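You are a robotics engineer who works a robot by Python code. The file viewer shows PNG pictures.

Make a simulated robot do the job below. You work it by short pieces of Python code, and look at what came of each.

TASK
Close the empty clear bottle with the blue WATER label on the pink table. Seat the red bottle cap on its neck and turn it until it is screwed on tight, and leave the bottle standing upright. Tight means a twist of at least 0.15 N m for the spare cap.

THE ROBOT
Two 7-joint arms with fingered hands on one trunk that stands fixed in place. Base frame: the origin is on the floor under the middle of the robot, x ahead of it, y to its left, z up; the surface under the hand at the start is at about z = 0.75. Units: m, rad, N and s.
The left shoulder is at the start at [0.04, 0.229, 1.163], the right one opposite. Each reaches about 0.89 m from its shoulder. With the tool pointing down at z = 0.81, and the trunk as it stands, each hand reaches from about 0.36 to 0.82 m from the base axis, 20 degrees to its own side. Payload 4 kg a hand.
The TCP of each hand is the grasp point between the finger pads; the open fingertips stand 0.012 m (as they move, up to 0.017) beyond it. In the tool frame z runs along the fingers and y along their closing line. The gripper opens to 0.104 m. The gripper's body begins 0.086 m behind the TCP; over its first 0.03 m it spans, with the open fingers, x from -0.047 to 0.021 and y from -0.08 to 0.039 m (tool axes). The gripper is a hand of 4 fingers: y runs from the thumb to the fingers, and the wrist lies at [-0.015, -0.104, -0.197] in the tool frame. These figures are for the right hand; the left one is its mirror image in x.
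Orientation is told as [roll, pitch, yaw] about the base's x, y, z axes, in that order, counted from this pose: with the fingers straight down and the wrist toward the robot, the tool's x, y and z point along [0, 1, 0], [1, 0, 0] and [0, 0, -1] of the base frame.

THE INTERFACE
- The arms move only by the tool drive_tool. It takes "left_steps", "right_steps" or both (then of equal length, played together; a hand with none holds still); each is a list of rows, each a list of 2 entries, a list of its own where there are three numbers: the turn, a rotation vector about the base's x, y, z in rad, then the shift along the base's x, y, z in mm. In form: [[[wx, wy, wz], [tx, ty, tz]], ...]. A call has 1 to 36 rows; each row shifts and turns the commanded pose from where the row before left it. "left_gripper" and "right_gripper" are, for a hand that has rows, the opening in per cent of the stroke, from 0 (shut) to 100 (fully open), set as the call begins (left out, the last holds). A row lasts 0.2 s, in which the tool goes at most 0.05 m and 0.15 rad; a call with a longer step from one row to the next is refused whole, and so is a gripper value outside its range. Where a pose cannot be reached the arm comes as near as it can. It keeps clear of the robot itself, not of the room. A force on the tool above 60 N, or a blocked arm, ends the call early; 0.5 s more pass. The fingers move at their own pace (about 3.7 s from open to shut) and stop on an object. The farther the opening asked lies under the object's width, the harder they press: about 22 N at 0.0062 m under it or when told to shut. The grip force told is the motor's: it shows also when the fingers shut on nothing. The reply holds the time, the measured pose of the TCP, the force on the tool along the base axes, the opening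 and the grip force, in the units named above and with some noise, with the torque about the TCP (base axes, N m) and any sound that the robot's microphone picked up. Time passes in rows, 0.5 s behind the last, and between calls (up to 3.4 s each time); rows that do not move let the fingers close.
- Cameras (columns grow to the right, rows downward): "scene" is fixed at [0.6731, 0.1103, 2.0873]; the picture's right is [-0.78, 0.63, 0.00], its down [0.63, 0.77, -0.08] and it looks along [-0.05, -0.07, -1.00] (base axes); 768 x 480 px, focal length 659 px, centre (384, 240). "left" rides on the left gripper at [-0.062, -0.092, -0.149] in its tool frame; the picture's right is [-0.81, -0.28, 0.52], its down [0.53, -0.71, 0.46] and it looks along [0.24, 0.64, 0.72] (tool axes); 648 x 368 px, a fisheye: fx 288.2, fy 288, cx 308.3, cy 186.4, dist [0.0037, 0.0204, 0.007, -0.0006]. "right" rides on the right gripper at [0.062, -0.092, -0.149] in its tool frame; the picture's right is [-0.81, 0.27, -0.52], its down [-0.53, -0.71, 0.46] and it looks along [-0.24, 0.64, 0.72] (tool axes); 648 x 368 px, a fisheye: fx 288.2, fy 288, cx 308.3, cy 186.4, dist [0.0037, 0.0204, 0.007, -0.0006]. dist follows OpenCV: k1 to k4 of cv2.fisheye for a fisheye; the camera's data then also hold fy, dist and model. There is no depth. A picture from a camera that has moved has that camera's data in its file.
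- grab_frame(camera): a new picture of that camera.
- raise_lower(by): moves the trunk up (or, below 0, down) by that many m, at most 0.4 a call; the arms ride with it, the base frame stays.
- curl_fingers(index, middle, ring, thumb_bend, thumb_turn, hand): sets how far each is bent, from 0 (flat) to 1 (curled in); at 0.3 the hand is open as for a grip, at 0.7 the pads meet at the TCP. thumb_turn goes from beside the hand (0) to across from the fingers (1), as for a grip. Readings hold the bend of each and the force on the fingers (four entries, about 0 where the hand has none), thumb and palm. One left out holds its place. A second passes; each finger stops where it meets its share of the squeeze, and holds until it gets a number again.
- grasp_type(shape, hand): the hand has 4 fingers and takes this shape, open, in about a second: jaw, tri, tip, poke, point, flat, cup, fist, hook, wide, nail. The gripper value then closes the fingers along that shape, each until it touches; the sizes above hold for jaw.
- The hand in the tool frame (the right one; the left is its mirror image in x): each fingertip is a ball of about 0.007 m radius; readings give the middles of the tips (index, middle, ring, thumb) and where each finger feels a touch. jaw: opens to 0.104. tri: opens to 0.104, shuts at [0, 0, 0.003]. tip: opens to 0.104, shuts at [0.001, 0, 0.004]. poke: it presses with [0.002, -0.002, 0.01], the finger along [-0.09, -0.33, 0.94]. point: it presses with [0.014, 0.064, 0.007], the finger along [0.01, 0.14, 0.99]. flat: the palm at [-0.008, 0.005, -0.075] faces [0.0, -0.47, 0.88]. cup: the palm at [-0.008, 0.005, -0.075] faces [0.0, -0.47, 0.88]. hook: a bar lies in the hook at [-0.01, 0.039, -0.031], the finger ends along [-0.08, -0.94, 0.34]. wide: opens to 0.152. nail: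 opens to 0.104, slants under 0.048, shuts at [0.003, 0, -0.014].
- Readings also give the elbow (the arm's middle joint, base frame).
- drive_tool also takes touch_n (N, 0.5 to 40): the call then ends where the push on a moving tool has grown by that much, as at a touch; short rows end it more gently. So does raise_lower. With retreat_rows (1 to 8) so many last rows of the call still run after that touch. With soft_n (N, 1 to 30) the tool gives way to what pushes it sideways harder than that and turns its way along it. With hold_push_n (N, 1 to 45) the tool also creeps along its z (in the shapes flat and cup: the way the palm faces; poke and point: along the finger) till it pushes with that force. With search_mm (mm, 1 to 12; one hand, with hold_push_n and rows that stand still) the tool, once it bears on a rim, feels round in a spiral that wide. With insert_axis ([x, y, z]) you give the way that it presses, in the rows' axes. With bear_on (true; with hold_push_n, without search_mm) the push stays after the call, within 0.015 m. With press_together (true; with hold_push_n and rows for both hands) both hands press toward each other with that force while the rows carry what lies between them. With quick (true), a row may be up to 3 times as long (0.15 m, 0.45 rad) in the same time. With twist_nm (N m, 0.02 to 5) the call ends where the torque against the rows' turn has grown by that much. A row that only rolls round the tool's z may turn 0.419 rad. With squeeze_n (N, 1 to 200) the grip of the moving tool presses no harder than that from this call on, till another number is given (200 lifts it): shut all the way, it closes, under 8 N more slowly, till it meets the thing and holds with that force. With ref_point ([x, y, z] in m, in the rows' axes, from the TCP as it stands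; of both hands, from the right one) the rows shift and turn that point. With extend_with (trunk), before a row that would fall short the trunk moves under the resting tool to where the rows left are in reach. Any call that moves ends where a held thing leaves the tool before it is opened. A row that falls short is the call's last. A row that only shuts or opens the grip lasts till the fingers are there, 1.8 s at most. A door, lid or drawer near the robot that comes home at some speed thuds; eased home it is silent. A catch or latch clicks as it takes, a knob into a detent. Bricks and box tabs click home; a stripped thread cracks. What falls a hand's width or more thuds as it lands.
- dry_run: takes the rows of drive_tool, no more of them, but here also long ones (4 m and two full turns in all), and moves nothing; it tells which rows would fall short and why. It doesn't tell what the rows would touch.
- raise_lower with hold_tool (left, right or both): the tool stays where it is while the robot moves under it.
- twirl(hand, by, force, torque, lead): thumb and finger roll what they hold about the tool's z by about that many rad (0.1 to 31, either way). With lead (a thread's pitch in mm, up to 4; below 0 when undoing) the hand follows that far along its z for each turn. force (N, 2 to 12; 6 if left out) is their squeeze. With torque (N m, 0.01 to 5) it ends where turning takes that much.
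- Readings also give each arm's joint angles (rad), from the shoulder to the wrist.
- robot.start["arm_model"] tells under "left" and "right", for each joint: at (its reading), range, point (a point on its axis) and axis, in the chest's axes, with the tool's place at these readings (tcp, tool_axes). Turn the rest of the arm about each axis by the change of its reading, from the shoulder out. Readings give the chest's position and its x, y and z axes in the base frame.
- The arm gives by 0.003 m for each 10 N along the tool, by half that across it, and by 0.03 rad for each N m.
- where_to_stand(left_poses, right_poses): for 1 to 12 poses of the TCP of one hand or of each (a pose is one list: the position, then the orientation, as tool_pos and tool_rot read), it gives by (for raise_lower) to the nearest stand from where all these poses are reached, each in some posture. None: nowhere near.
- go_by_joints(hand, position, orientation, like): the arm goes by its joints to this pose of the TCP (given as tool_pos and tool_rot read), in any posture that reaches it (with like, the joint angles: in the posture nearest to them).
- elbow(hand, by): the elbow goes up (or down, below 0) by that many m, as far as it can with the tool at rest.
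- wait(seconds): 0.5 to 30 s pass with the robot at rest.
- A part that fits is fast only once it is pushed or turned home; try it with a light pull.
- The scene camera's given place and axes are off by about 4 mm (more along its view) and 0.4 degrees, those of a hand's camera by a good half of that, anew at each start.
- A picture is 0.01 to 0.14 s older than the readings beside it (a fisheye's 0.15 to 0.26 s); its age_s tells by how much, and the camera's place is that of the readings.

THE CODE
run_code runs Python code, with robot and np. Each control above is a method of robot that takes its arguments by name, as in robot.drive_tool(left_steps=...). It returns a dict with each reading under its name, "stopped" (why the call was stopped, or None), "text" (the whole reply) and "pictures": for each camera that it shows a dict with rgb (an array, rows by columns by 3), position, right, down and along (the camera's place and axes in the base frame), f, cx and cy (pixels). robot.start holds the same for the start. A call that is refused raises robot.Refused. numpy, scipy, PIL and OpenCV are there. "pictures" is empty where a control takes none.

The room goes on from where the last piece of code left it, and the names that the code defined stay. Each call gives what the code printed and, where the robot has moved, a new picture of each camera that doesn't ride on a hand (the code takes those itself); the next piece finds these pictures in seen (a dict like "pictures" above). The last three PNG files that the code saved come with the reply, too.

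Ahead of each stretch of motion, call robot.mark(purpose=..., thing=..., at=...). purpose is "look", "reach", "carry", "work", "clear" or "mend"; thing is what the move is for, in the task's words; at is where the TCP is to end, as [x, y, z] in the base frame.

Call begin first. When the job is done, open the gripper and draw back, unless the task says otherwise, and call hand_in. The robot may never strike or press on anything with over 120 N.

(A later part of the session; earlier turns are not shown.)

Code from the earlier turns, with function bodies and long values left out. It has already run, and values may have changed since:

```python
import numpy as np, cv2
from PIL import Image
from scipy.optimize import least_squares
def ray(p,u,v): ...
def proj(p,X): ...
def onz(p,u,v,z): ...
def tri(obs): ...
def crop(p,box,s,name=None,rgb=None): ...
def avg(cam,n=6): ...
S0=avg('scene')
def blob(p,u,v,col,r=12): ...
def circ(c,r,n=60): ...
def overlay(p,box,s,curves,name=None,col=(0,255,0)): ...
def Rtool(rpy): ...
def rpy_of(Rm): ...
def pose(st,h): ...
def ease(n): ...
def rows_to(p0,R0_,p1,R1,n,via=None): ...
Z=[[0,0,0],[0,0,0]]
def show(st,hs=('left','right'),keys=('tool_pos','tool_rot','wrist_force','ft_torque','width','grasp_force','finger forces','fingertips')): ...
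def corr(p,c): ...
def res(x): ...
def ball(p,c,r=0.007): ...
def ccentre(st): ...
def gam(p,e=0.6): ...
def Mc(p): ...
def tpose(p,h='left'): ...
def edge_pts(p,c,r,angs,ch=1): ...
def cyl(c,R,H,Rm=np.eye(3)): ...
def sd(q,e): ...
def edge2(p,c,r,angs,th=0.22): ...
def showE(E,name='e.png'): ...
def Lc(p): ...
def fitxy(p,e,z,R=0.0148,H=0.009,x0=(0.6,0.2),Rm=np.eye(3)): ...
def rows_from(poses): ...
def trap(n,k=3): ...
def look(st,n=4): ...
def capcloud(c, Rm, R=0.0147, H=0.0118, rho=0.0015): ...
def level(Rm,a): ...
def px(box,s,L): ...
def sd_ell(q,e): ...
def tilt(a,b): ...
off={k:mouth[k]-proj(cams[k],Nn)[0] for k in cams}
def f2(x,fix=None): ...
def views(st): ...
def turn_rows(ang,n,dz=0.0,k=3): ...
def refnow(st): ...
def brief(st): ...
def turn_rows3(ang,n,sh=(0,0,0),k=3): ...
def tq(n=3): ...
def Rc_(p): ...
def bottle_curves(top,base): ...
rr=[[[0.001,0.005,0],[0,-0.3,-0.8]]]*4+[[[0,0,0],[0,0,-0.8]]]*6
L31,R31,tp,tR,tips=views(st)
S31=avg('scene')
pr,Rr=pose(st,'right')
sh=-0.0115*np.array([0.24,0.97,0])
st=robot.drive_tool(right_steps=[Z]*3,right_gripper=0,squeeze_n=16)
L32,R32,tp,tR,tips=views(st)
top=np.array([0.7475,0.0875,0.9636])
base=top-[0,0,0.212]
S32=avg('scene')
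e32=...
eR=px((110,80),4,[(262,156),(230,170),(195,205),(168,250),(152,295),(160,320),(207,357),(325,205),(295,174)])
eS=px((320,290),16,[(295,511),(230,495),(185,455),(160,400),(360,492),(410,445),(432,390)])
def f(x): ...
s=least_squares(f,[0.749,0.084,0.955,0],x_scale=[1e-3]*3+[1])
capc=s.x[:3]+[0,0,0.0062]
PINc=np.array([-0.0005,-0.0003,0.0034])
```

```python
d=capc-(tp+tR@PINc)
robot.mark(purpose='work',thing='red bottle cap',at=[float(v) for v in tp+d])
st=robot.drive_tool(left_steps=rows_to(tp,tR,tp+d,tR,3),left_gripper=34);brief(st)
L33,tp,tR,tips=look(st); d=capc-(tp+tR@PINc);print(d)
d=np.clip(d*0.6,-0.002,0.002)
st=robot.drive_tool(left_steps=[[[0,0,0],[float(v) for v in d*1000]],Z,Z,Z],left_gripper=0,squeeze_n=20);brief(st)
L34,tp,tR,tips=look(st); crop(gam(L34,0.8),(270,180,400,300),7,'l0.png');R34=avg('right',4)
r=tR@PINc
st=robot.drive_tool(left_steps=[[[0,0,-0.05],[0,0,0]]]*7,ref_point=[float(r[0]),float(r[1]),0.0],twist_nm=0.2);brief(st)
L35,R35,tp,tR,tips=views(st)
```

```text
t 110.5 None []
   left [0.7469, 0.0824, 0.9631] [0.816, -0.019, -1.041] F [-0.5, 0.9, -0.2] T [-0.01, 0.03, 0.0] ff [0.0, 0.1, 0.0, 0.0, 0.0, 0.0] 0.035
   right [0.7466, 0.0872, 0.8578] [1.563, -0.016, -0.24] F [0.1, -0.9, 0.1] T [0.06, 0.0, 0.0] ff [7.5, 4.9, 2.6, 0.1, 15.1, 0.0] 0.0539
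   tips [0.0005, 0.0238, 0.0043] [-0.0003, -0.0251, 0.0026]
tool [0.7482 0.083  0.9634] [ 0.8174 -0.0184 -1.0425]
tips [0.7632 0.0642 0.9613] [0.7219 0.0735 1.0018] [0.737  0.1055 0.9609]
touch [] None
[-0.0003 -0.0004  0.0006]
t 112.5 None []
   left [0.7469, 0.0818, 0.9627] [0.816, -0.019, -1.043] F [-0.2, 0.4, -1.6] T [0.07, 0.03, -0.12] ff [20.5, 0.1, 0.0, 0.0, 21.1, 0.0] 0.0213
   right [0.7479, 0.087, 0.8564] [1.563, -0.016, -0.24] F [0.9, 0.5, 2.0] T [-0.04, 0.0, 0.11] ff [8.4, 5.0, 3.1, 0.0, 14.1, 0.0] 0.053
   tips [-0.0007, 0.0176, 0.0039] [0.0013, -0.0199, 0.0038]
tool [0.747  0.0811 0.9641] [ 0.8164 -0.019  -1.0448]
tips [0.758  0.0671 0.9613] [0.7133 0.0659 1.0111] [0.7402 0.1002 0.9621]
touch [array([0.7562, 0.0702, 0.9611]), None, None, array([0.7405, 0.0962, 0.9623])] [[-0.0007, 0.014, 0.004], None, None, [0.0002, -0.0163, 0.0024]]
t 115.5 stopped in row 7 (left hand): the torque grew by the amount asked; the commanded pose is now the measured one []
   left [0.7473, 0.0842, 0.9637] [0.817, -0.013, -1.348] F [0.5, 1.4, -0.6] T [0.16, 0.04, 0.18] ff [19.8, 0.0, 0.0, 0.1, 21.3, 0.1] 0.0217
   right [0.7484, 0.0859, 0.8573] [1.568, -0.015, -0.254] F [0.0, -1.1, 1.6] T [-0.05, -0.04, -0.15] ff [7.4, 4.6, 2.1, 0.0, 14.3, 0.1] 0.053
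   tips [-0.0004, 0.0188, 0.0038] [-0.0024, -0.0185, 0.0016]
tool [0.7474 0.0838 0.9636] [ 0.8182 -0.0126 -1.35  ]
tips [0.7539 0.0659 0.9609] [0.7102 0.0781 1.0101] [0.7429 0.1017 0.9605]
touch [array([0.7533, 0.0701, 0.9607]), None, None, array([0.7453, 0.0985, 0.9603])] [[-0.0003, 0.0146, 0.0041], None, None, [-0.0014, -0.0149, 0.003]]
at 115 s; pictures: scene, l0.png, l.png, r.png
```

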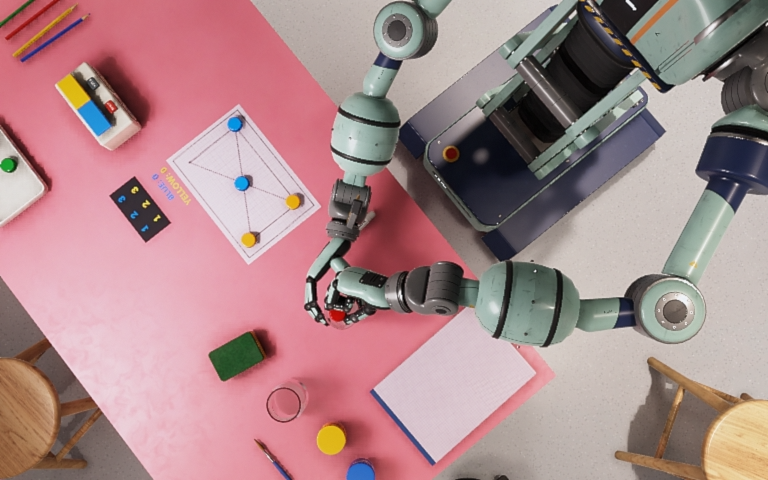

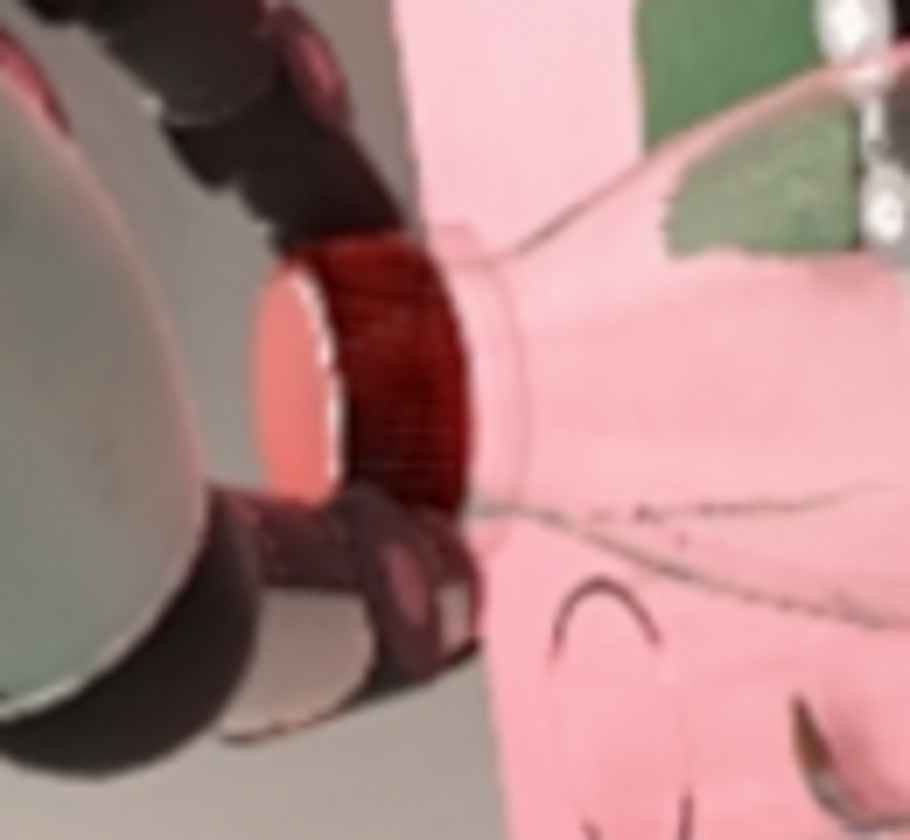

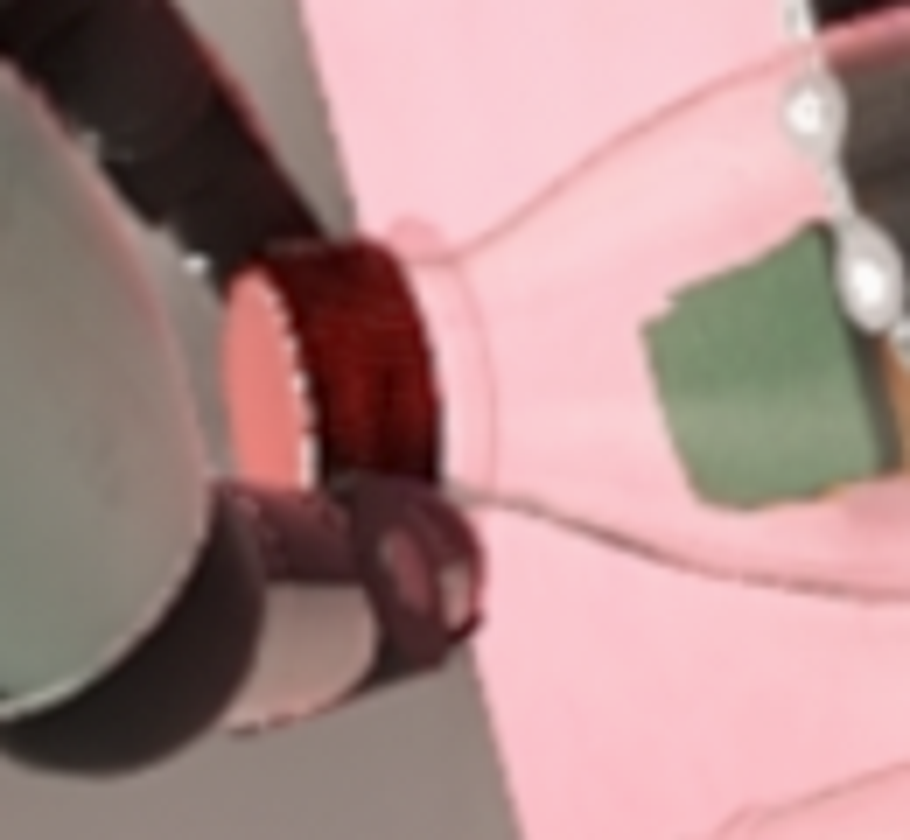

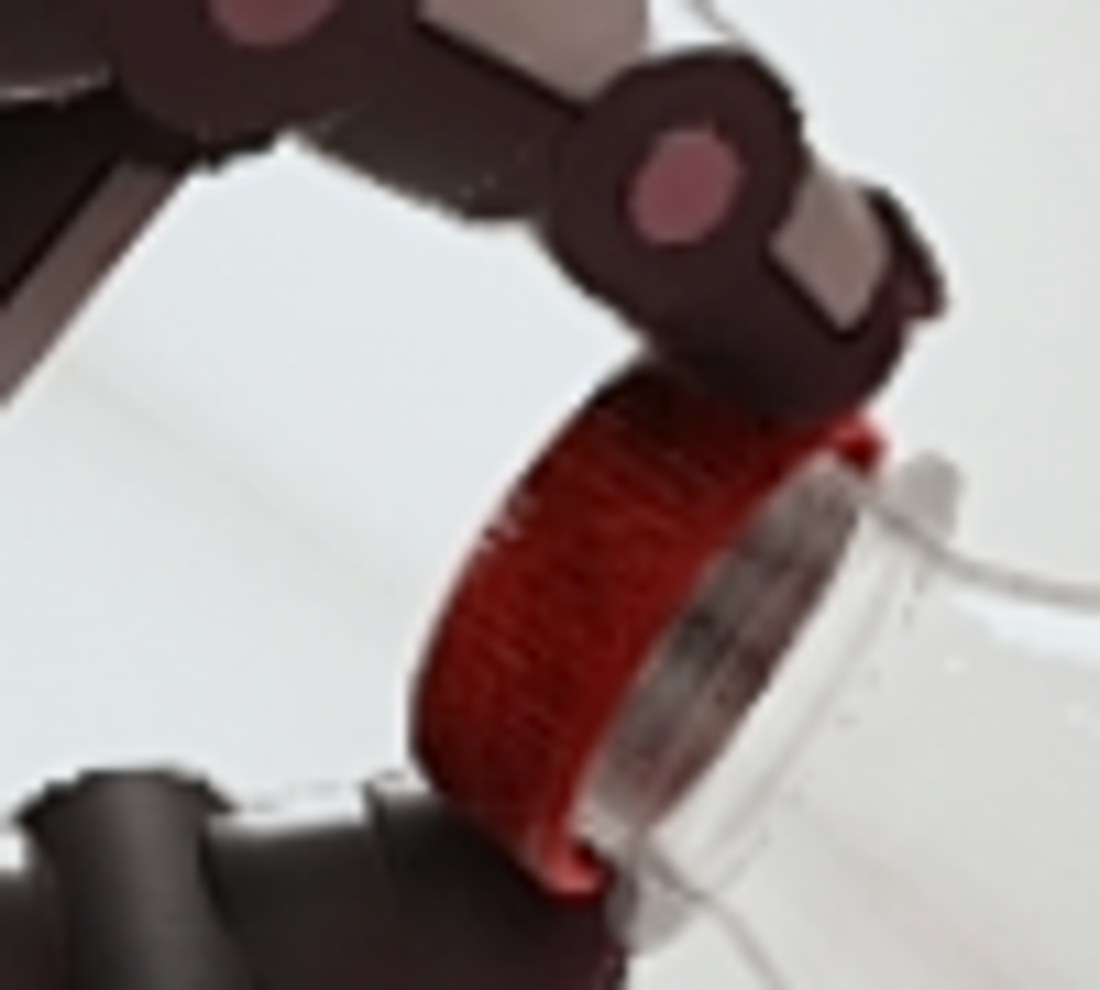

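```python
r=tR@PINc
robot.mark(purpose='work',thing='red bottle cap',at=[float(v) for v in tp])
st=robot.drive_tool(left_steps=[[[0,0,-0.025],[0,0,0]]]*6,ref_point=[float(r[0]),float(r[1]),0.0],twist_nm=0.08);brief(st)
L36,R36,tp,tR,tips=views(st)
Image.fromarray(np.hstack([np.array(crop(gam(p,0.8),(240,170,450,350),3)) for p in (R34,R35,R36)])).save('e.png')
```

```text
t 116.8 stopped in row 4 (left hand): the torque grew by the amount asked; the commanded pose is now the measured one []
   left [0.7472, 0.0843, 0.9636] [0.818, -0.014, -1.416] F [0.2, 0.4, -1.3] T [0.07, 0.07, 0.21] ff [20.4, 0.0, 0.1, 0.0, 21.1, 0.0] 0.0216
   right [0.7483, 0.0853, 0.8573] [1.566, -0.019, -0.258] F [-1.3, -0.5, 1.0] T [0.01, -0.02, -0.21] ff [6.9, 4.6, 2.2, 0.0, 14.5, 0.0] 0.0523
   tips [-0.0004, 0.0188, 0.0038] [-0.0024, -0.0185, 0.0016]
tool [0.7487 0.0837 0.9633] [ 0.8183 -0.0116 -1.4151]
tips [0.7541 0.0655 0.9606] [0.7112 0.0804 1.0098] [0.7454 0.1019 0.9602]
touch [array([0.7542, 0.0696, 0.9602]), None, None, array([0.7482, 0.0982, 0.9597])] [[-0.0002, 0.0148, 0.0046], None, None, [-0.0013, -0.0144, 0.0036]]
at 117 s; pictures: scene, l.png, r.png, e.png
```

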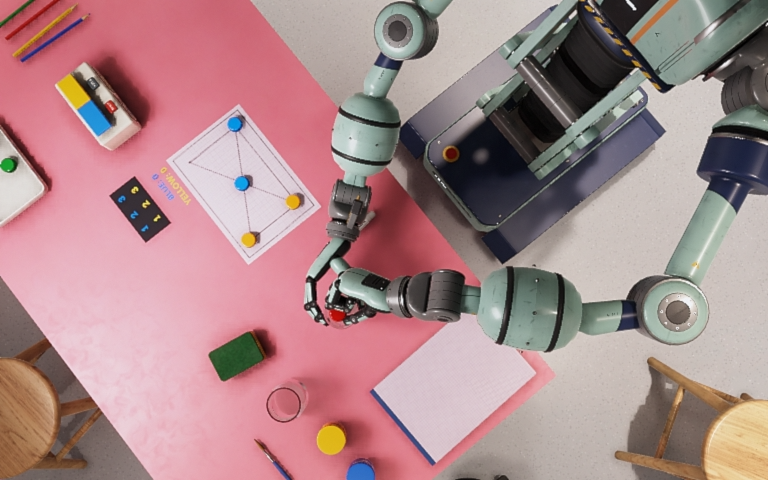

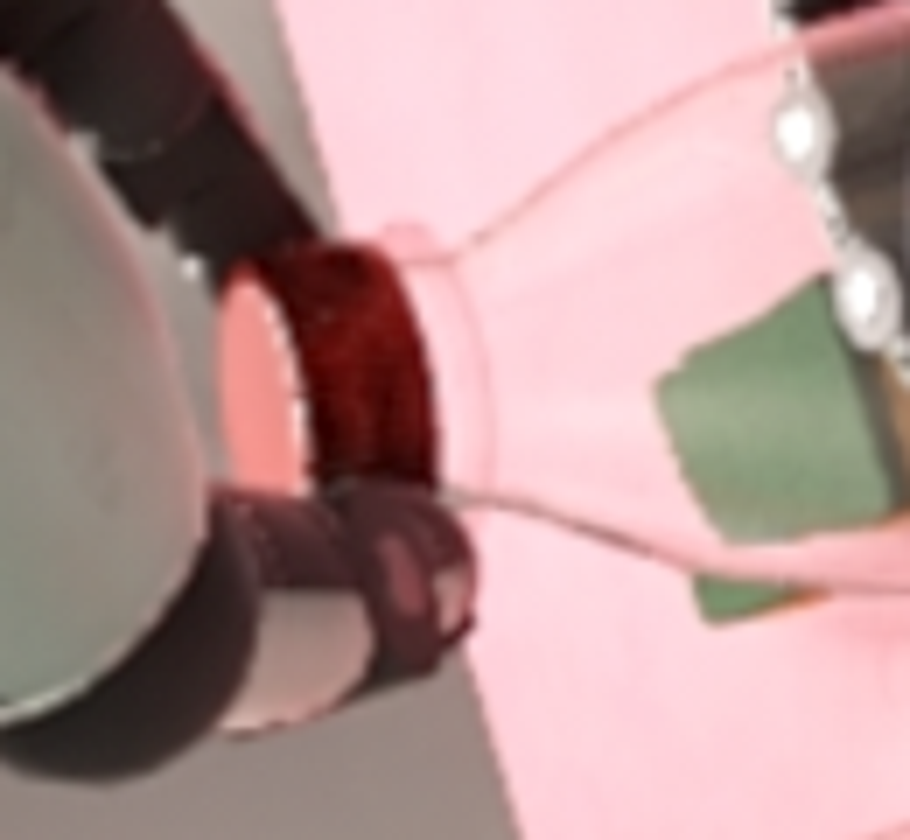

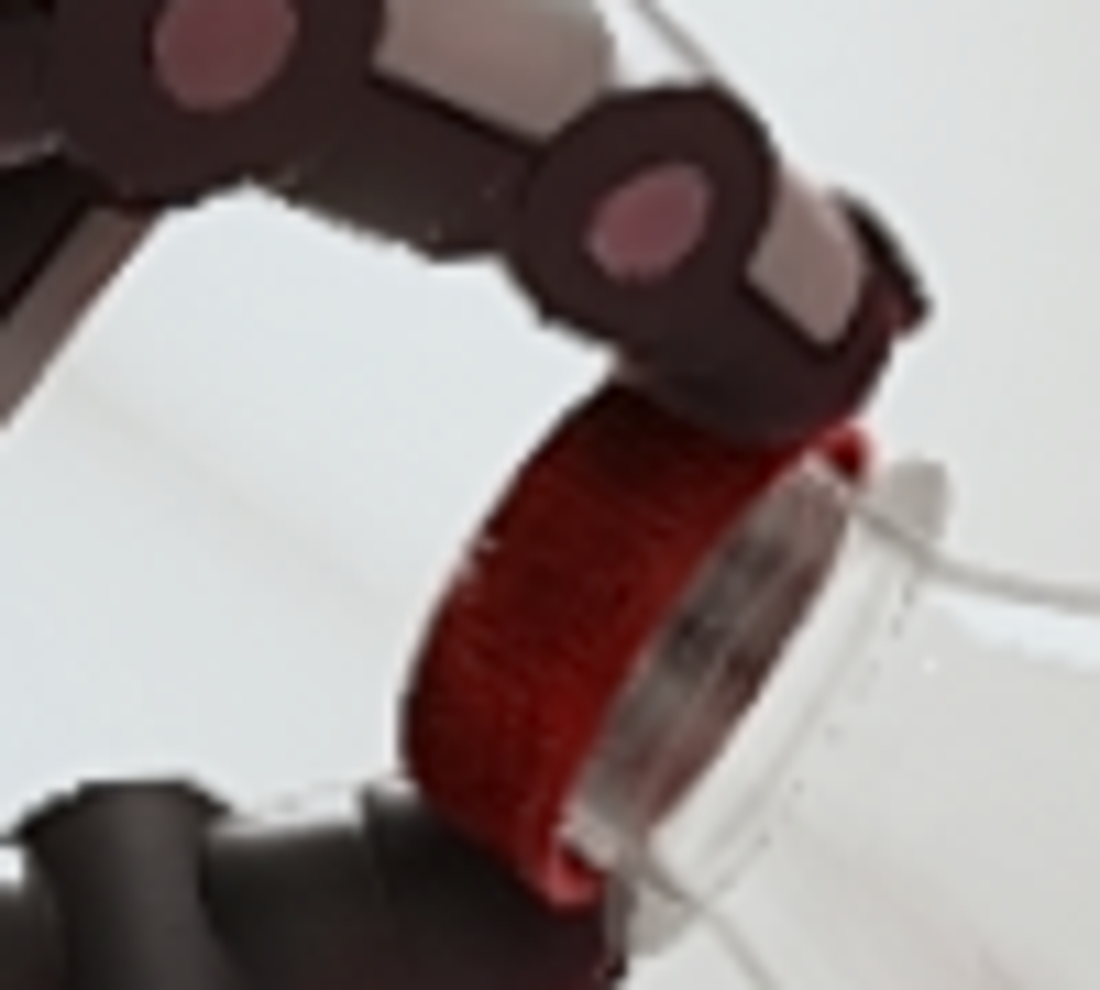

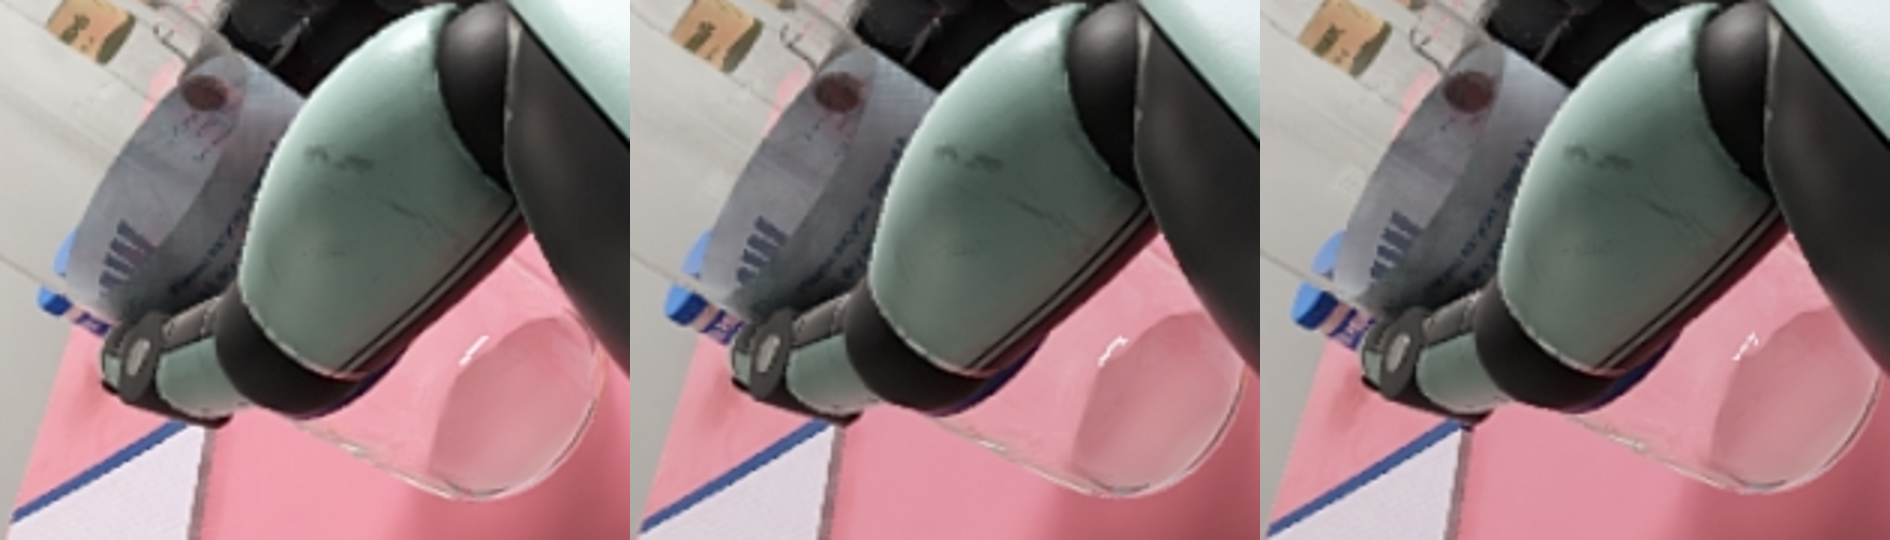

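```python
tgt=tp+np.array([-0.13,0.13,0.10]); Rn=Rtool([0.45,0,-0.9])
lr=[Z]+rows_to(tp,tR,tgt,Rn,12,via=[tp+[-0.05,0,0.07]])
print(robot.dry_run(left_steps=lr)['text'].split('\n')[0])
robot.mark(purpose='clear',thing='red bottle cap',at=[float(v) for v in tgt])
st=robot.drive_tool(left_steps=lr,left_gripper=60);brief(st)
L37=avg('left');R37=avg('right');S37=avg('scene')
top=np.array([0.7500,0.0835,0.9640]);base=top-[0,0,0.212]
overlay(gam(Lc(L37),0.8),(300,0,648,220),4,bottle_curves(top,base),'l.png')
overlay(gam(R37,0.8),(110,80,470,360),4,bottle_curves(top,base),'r.png')
crop(gam(S37,1.0),(320,290,370,340),16,'s2.png')
```

```text
every row is in reach
t 121.2 None []
   left [0.6168, 0.2131, 1.0635] [0.459, -0.004, -0.905] F [0.1, 0.4, 0.4] T [0.0, -0.03, 0.02] ff [0.1, 0.0, 0.0, 0.0, 0.1, 0.1] 0.0601
   right [0.7484, 0.0843, 0.8567] [1.568, -0.019, -0.25] F [0.1, -0.2, 0.1] T [-0.02, 0.01, 0.0] ff [7.2, 5.5, 2.4, 0.0, 14.2, 0.1] 0.0524
   tips [-0.0003, 0.0377, 0.0042] [0.0003, -0.0393, 0.0029]
at 121 s; pictures: scene, l.png, r.png, s2.png
```

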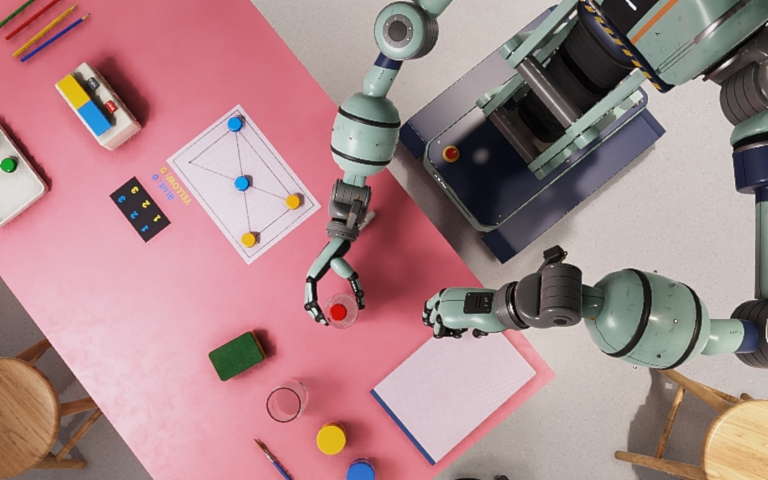

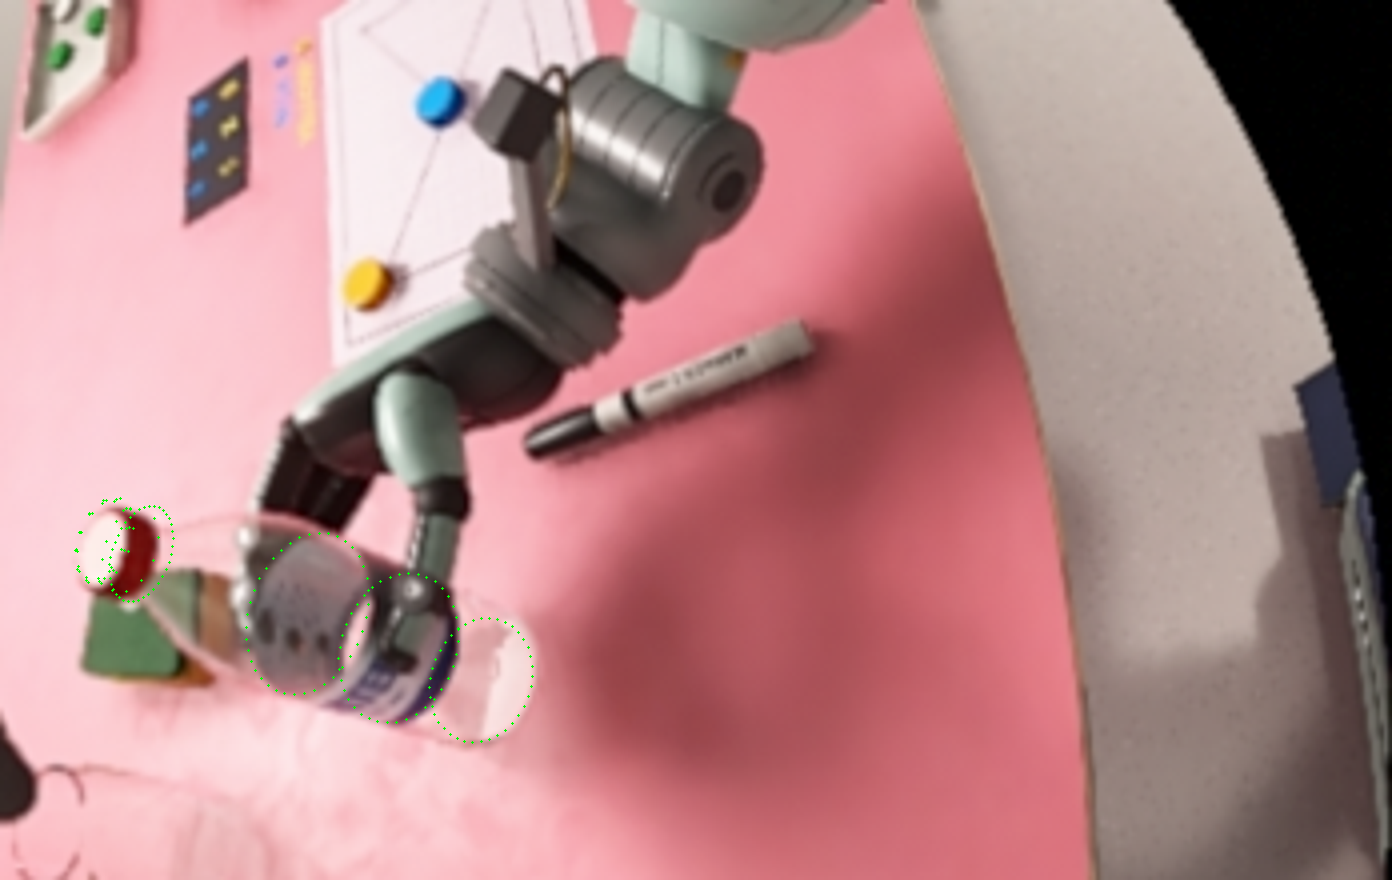

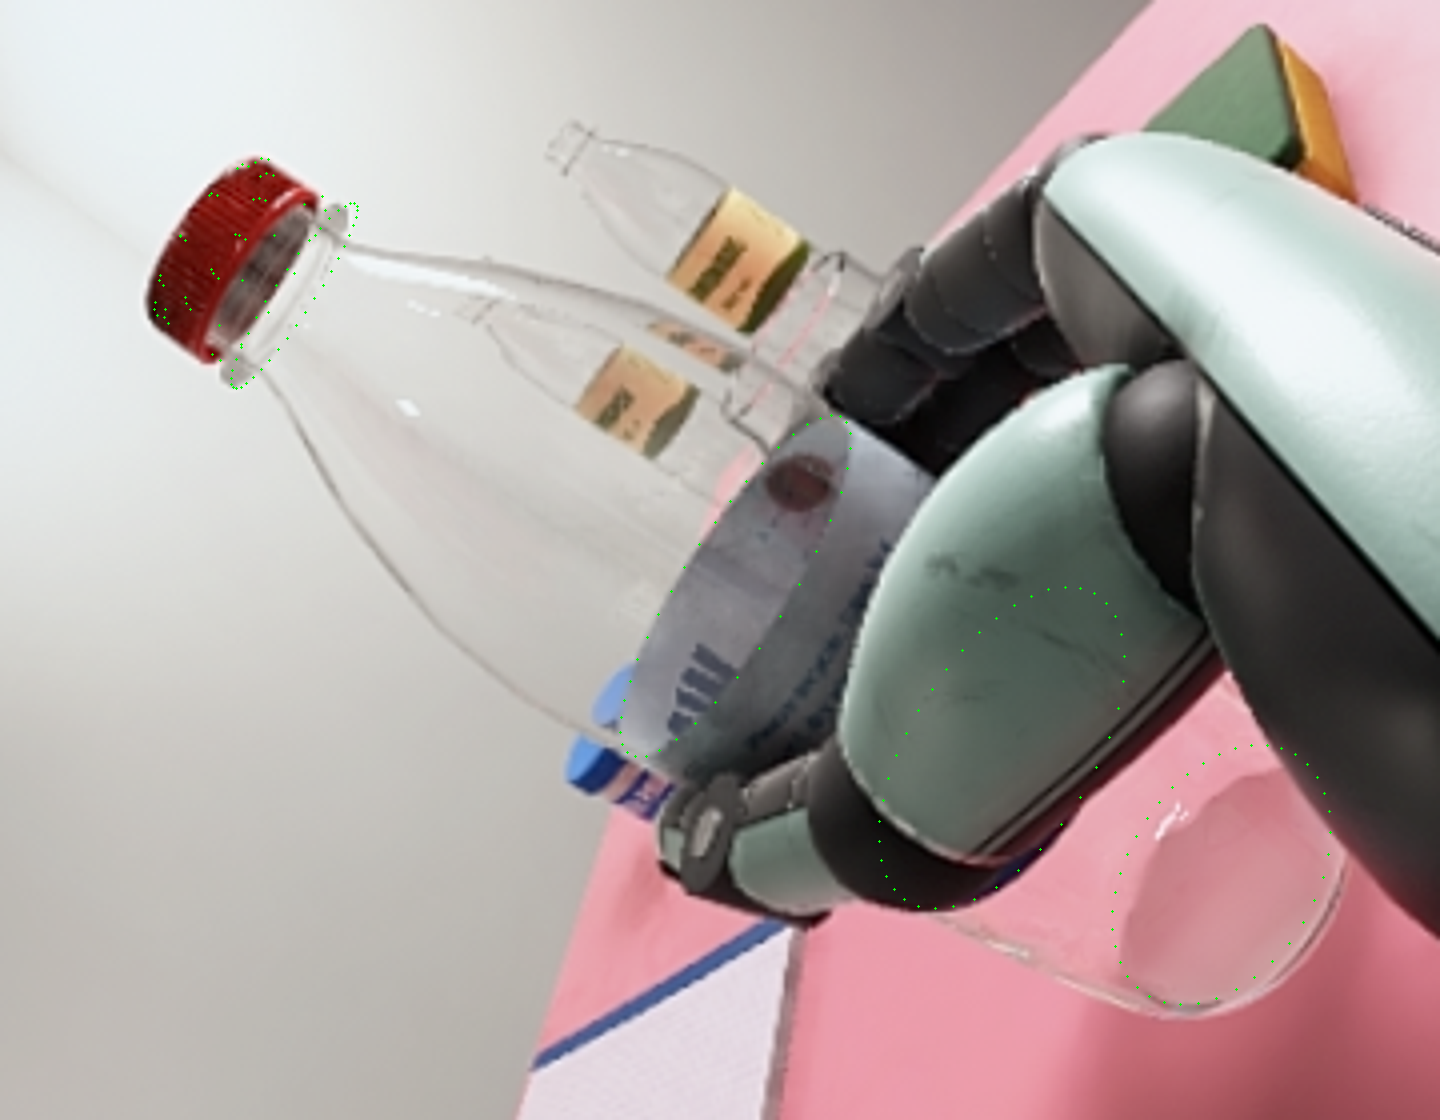

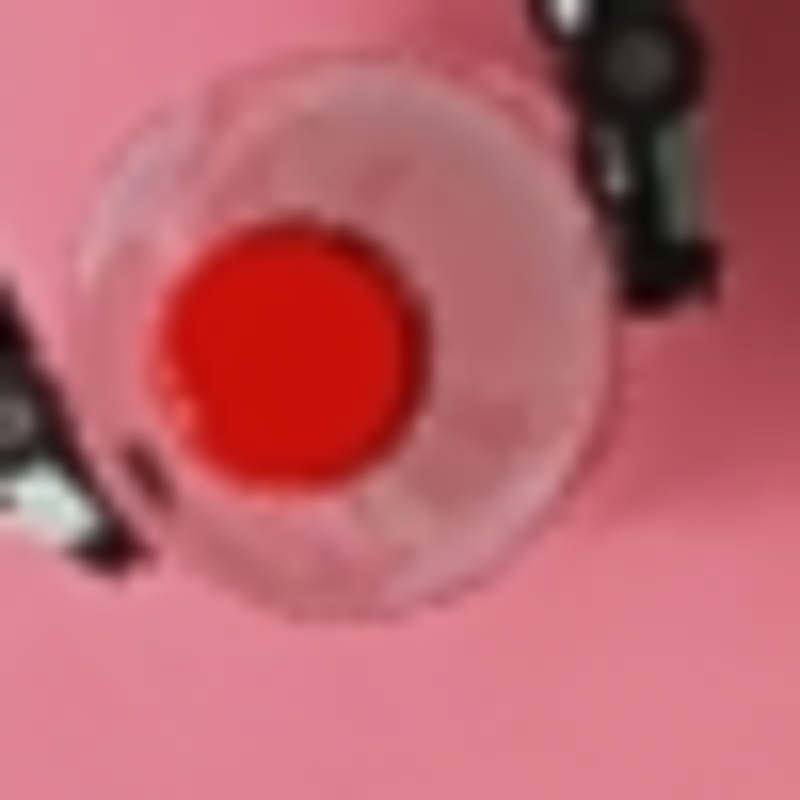

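```python
pr,Rr=pose(st,'right'); tgt=pr-Rr[:,2]*0.17+[-0.04,0,0.12]; Rn=Rtool([1.2,0,-0.15])
rr=[Z]+rows_to(pr,Rr,tgt,Rn,14,via=[pr-Rr[:,2]*0.13+[0,0,0.01]])
d=robot.dry_run(right_steps=rr)['text'].split('\n')[0];print(d)
if 'every row' in d:
    robot.mark(purpose='clear',thing='WATER bottle',at=[float(v) for v in tgt])
    st=robot.drive_tool(right_steps=rr,left_steps=[Z]*len(rr),right_gripper=100,left_gripper=100);brief(st)
    L38=avg('left');R38=avg('right');S38=avg('scene')
    crop(gam(R38,0.8),(0,0,648,368),2,'r.png');crop(gam(L38,0.8),(0,0,648,368),2,'l.png')
    Image.fromarray(np.vstack([S0['rgb'],S38['rgb']])).save('s2.png')
```

```text
every row is in reach
t 126.0 None []
   left [0.6171, 0.2127, 1.0634] [0.459, -0.004, -0.905] F [0.2, -0.2, -0.2] T [0.0, -0.01, 0.01] ff [0.1, 0.1, 0.0, 0.0, 0.0, 0.0] 0.1017
   right [0.665, -0.0806, 0.9772] [1.195, 0.0, -0.161] F [-0.1, 1.2, -0.7] T [-0.02, 0.03, -0.01] ff [0.0, 0.0, 0.1, 0.1, 0.1, 0.0] 0.1029
   tips [-0.0001, 0.057, 0.0034] [0.0, -0.0591, 0.0009]
at 126 s; pictures: scene, r.png, l.png, s2.png
```

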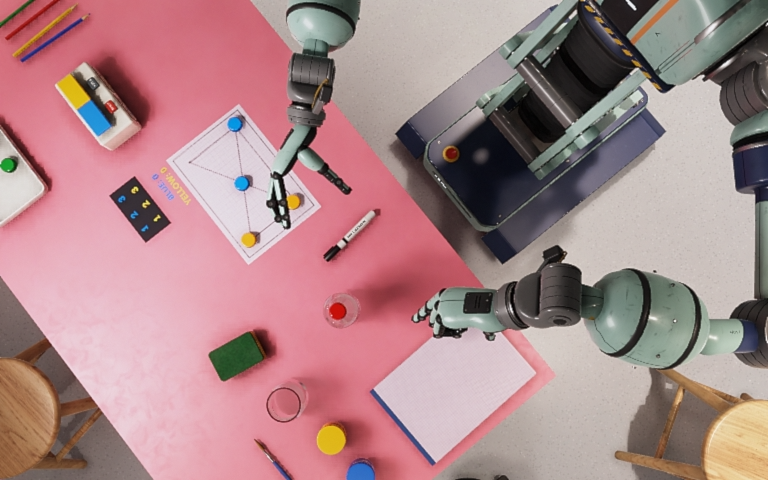

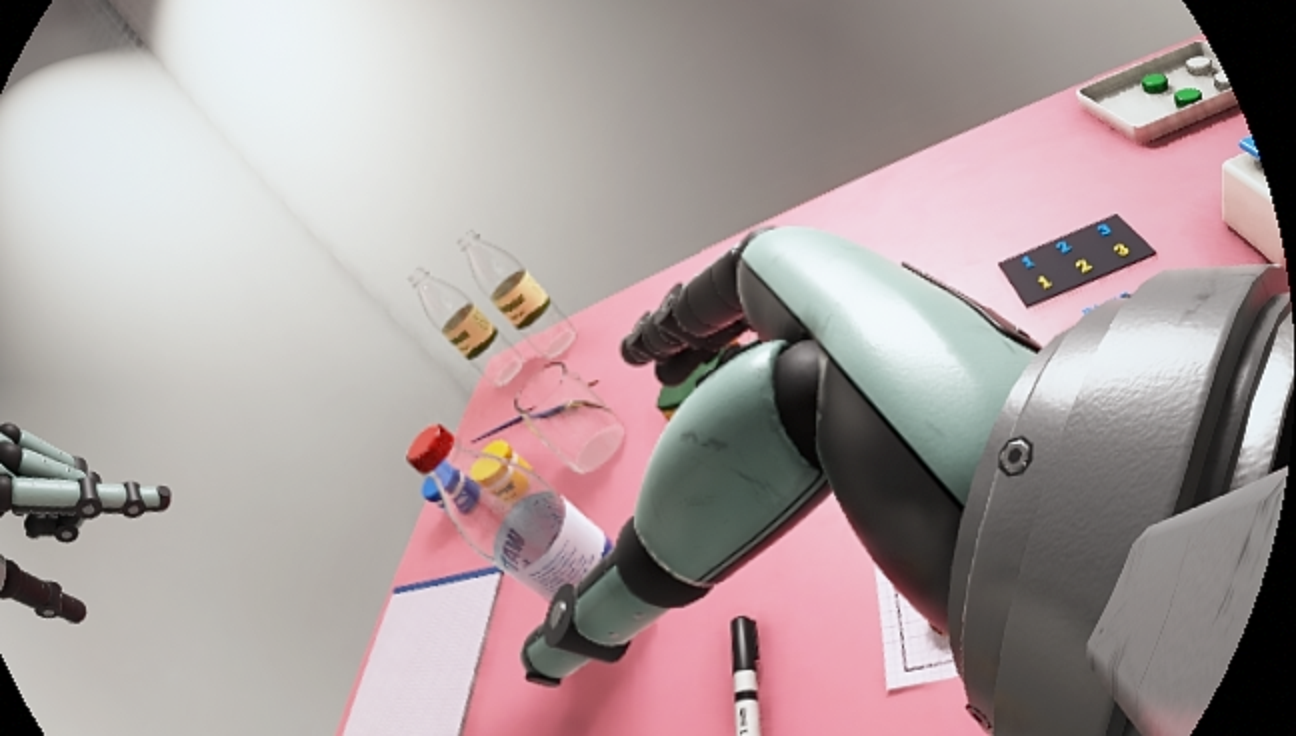

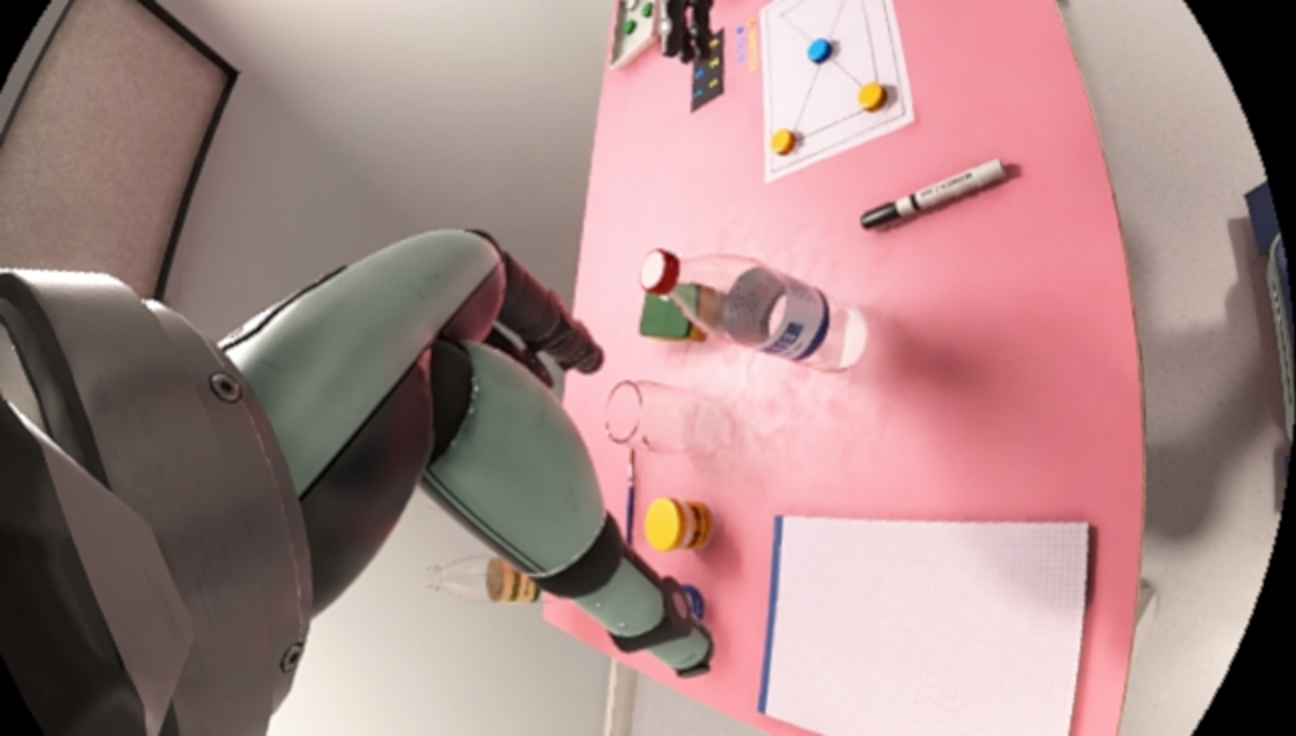

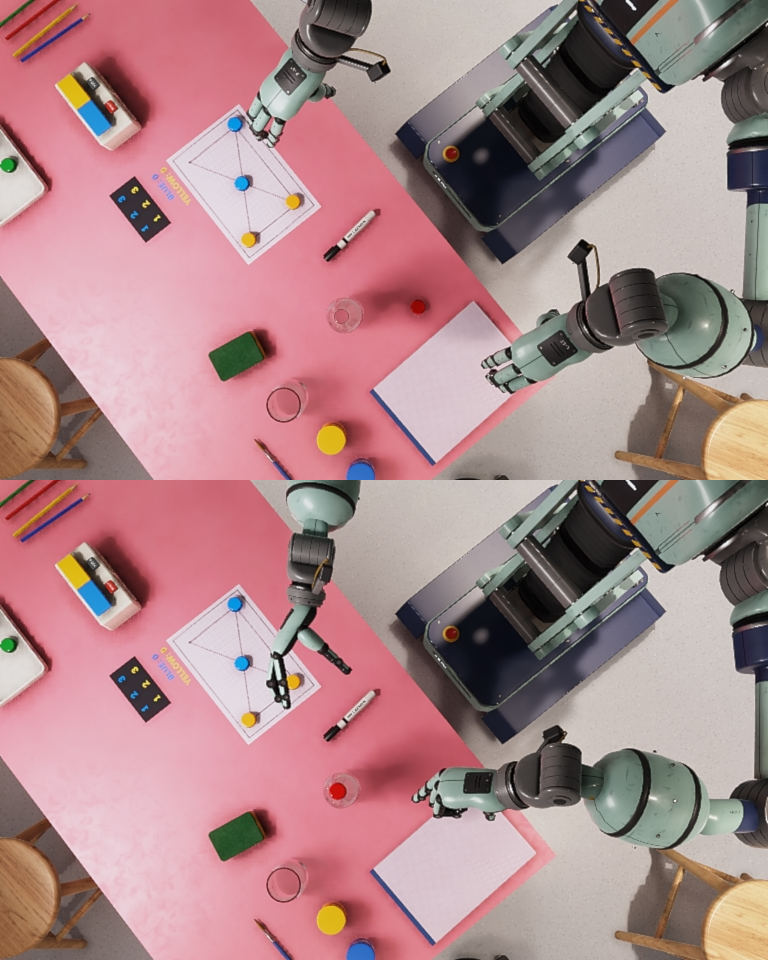

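Request:
hand_in()

```text
Handed in.
```

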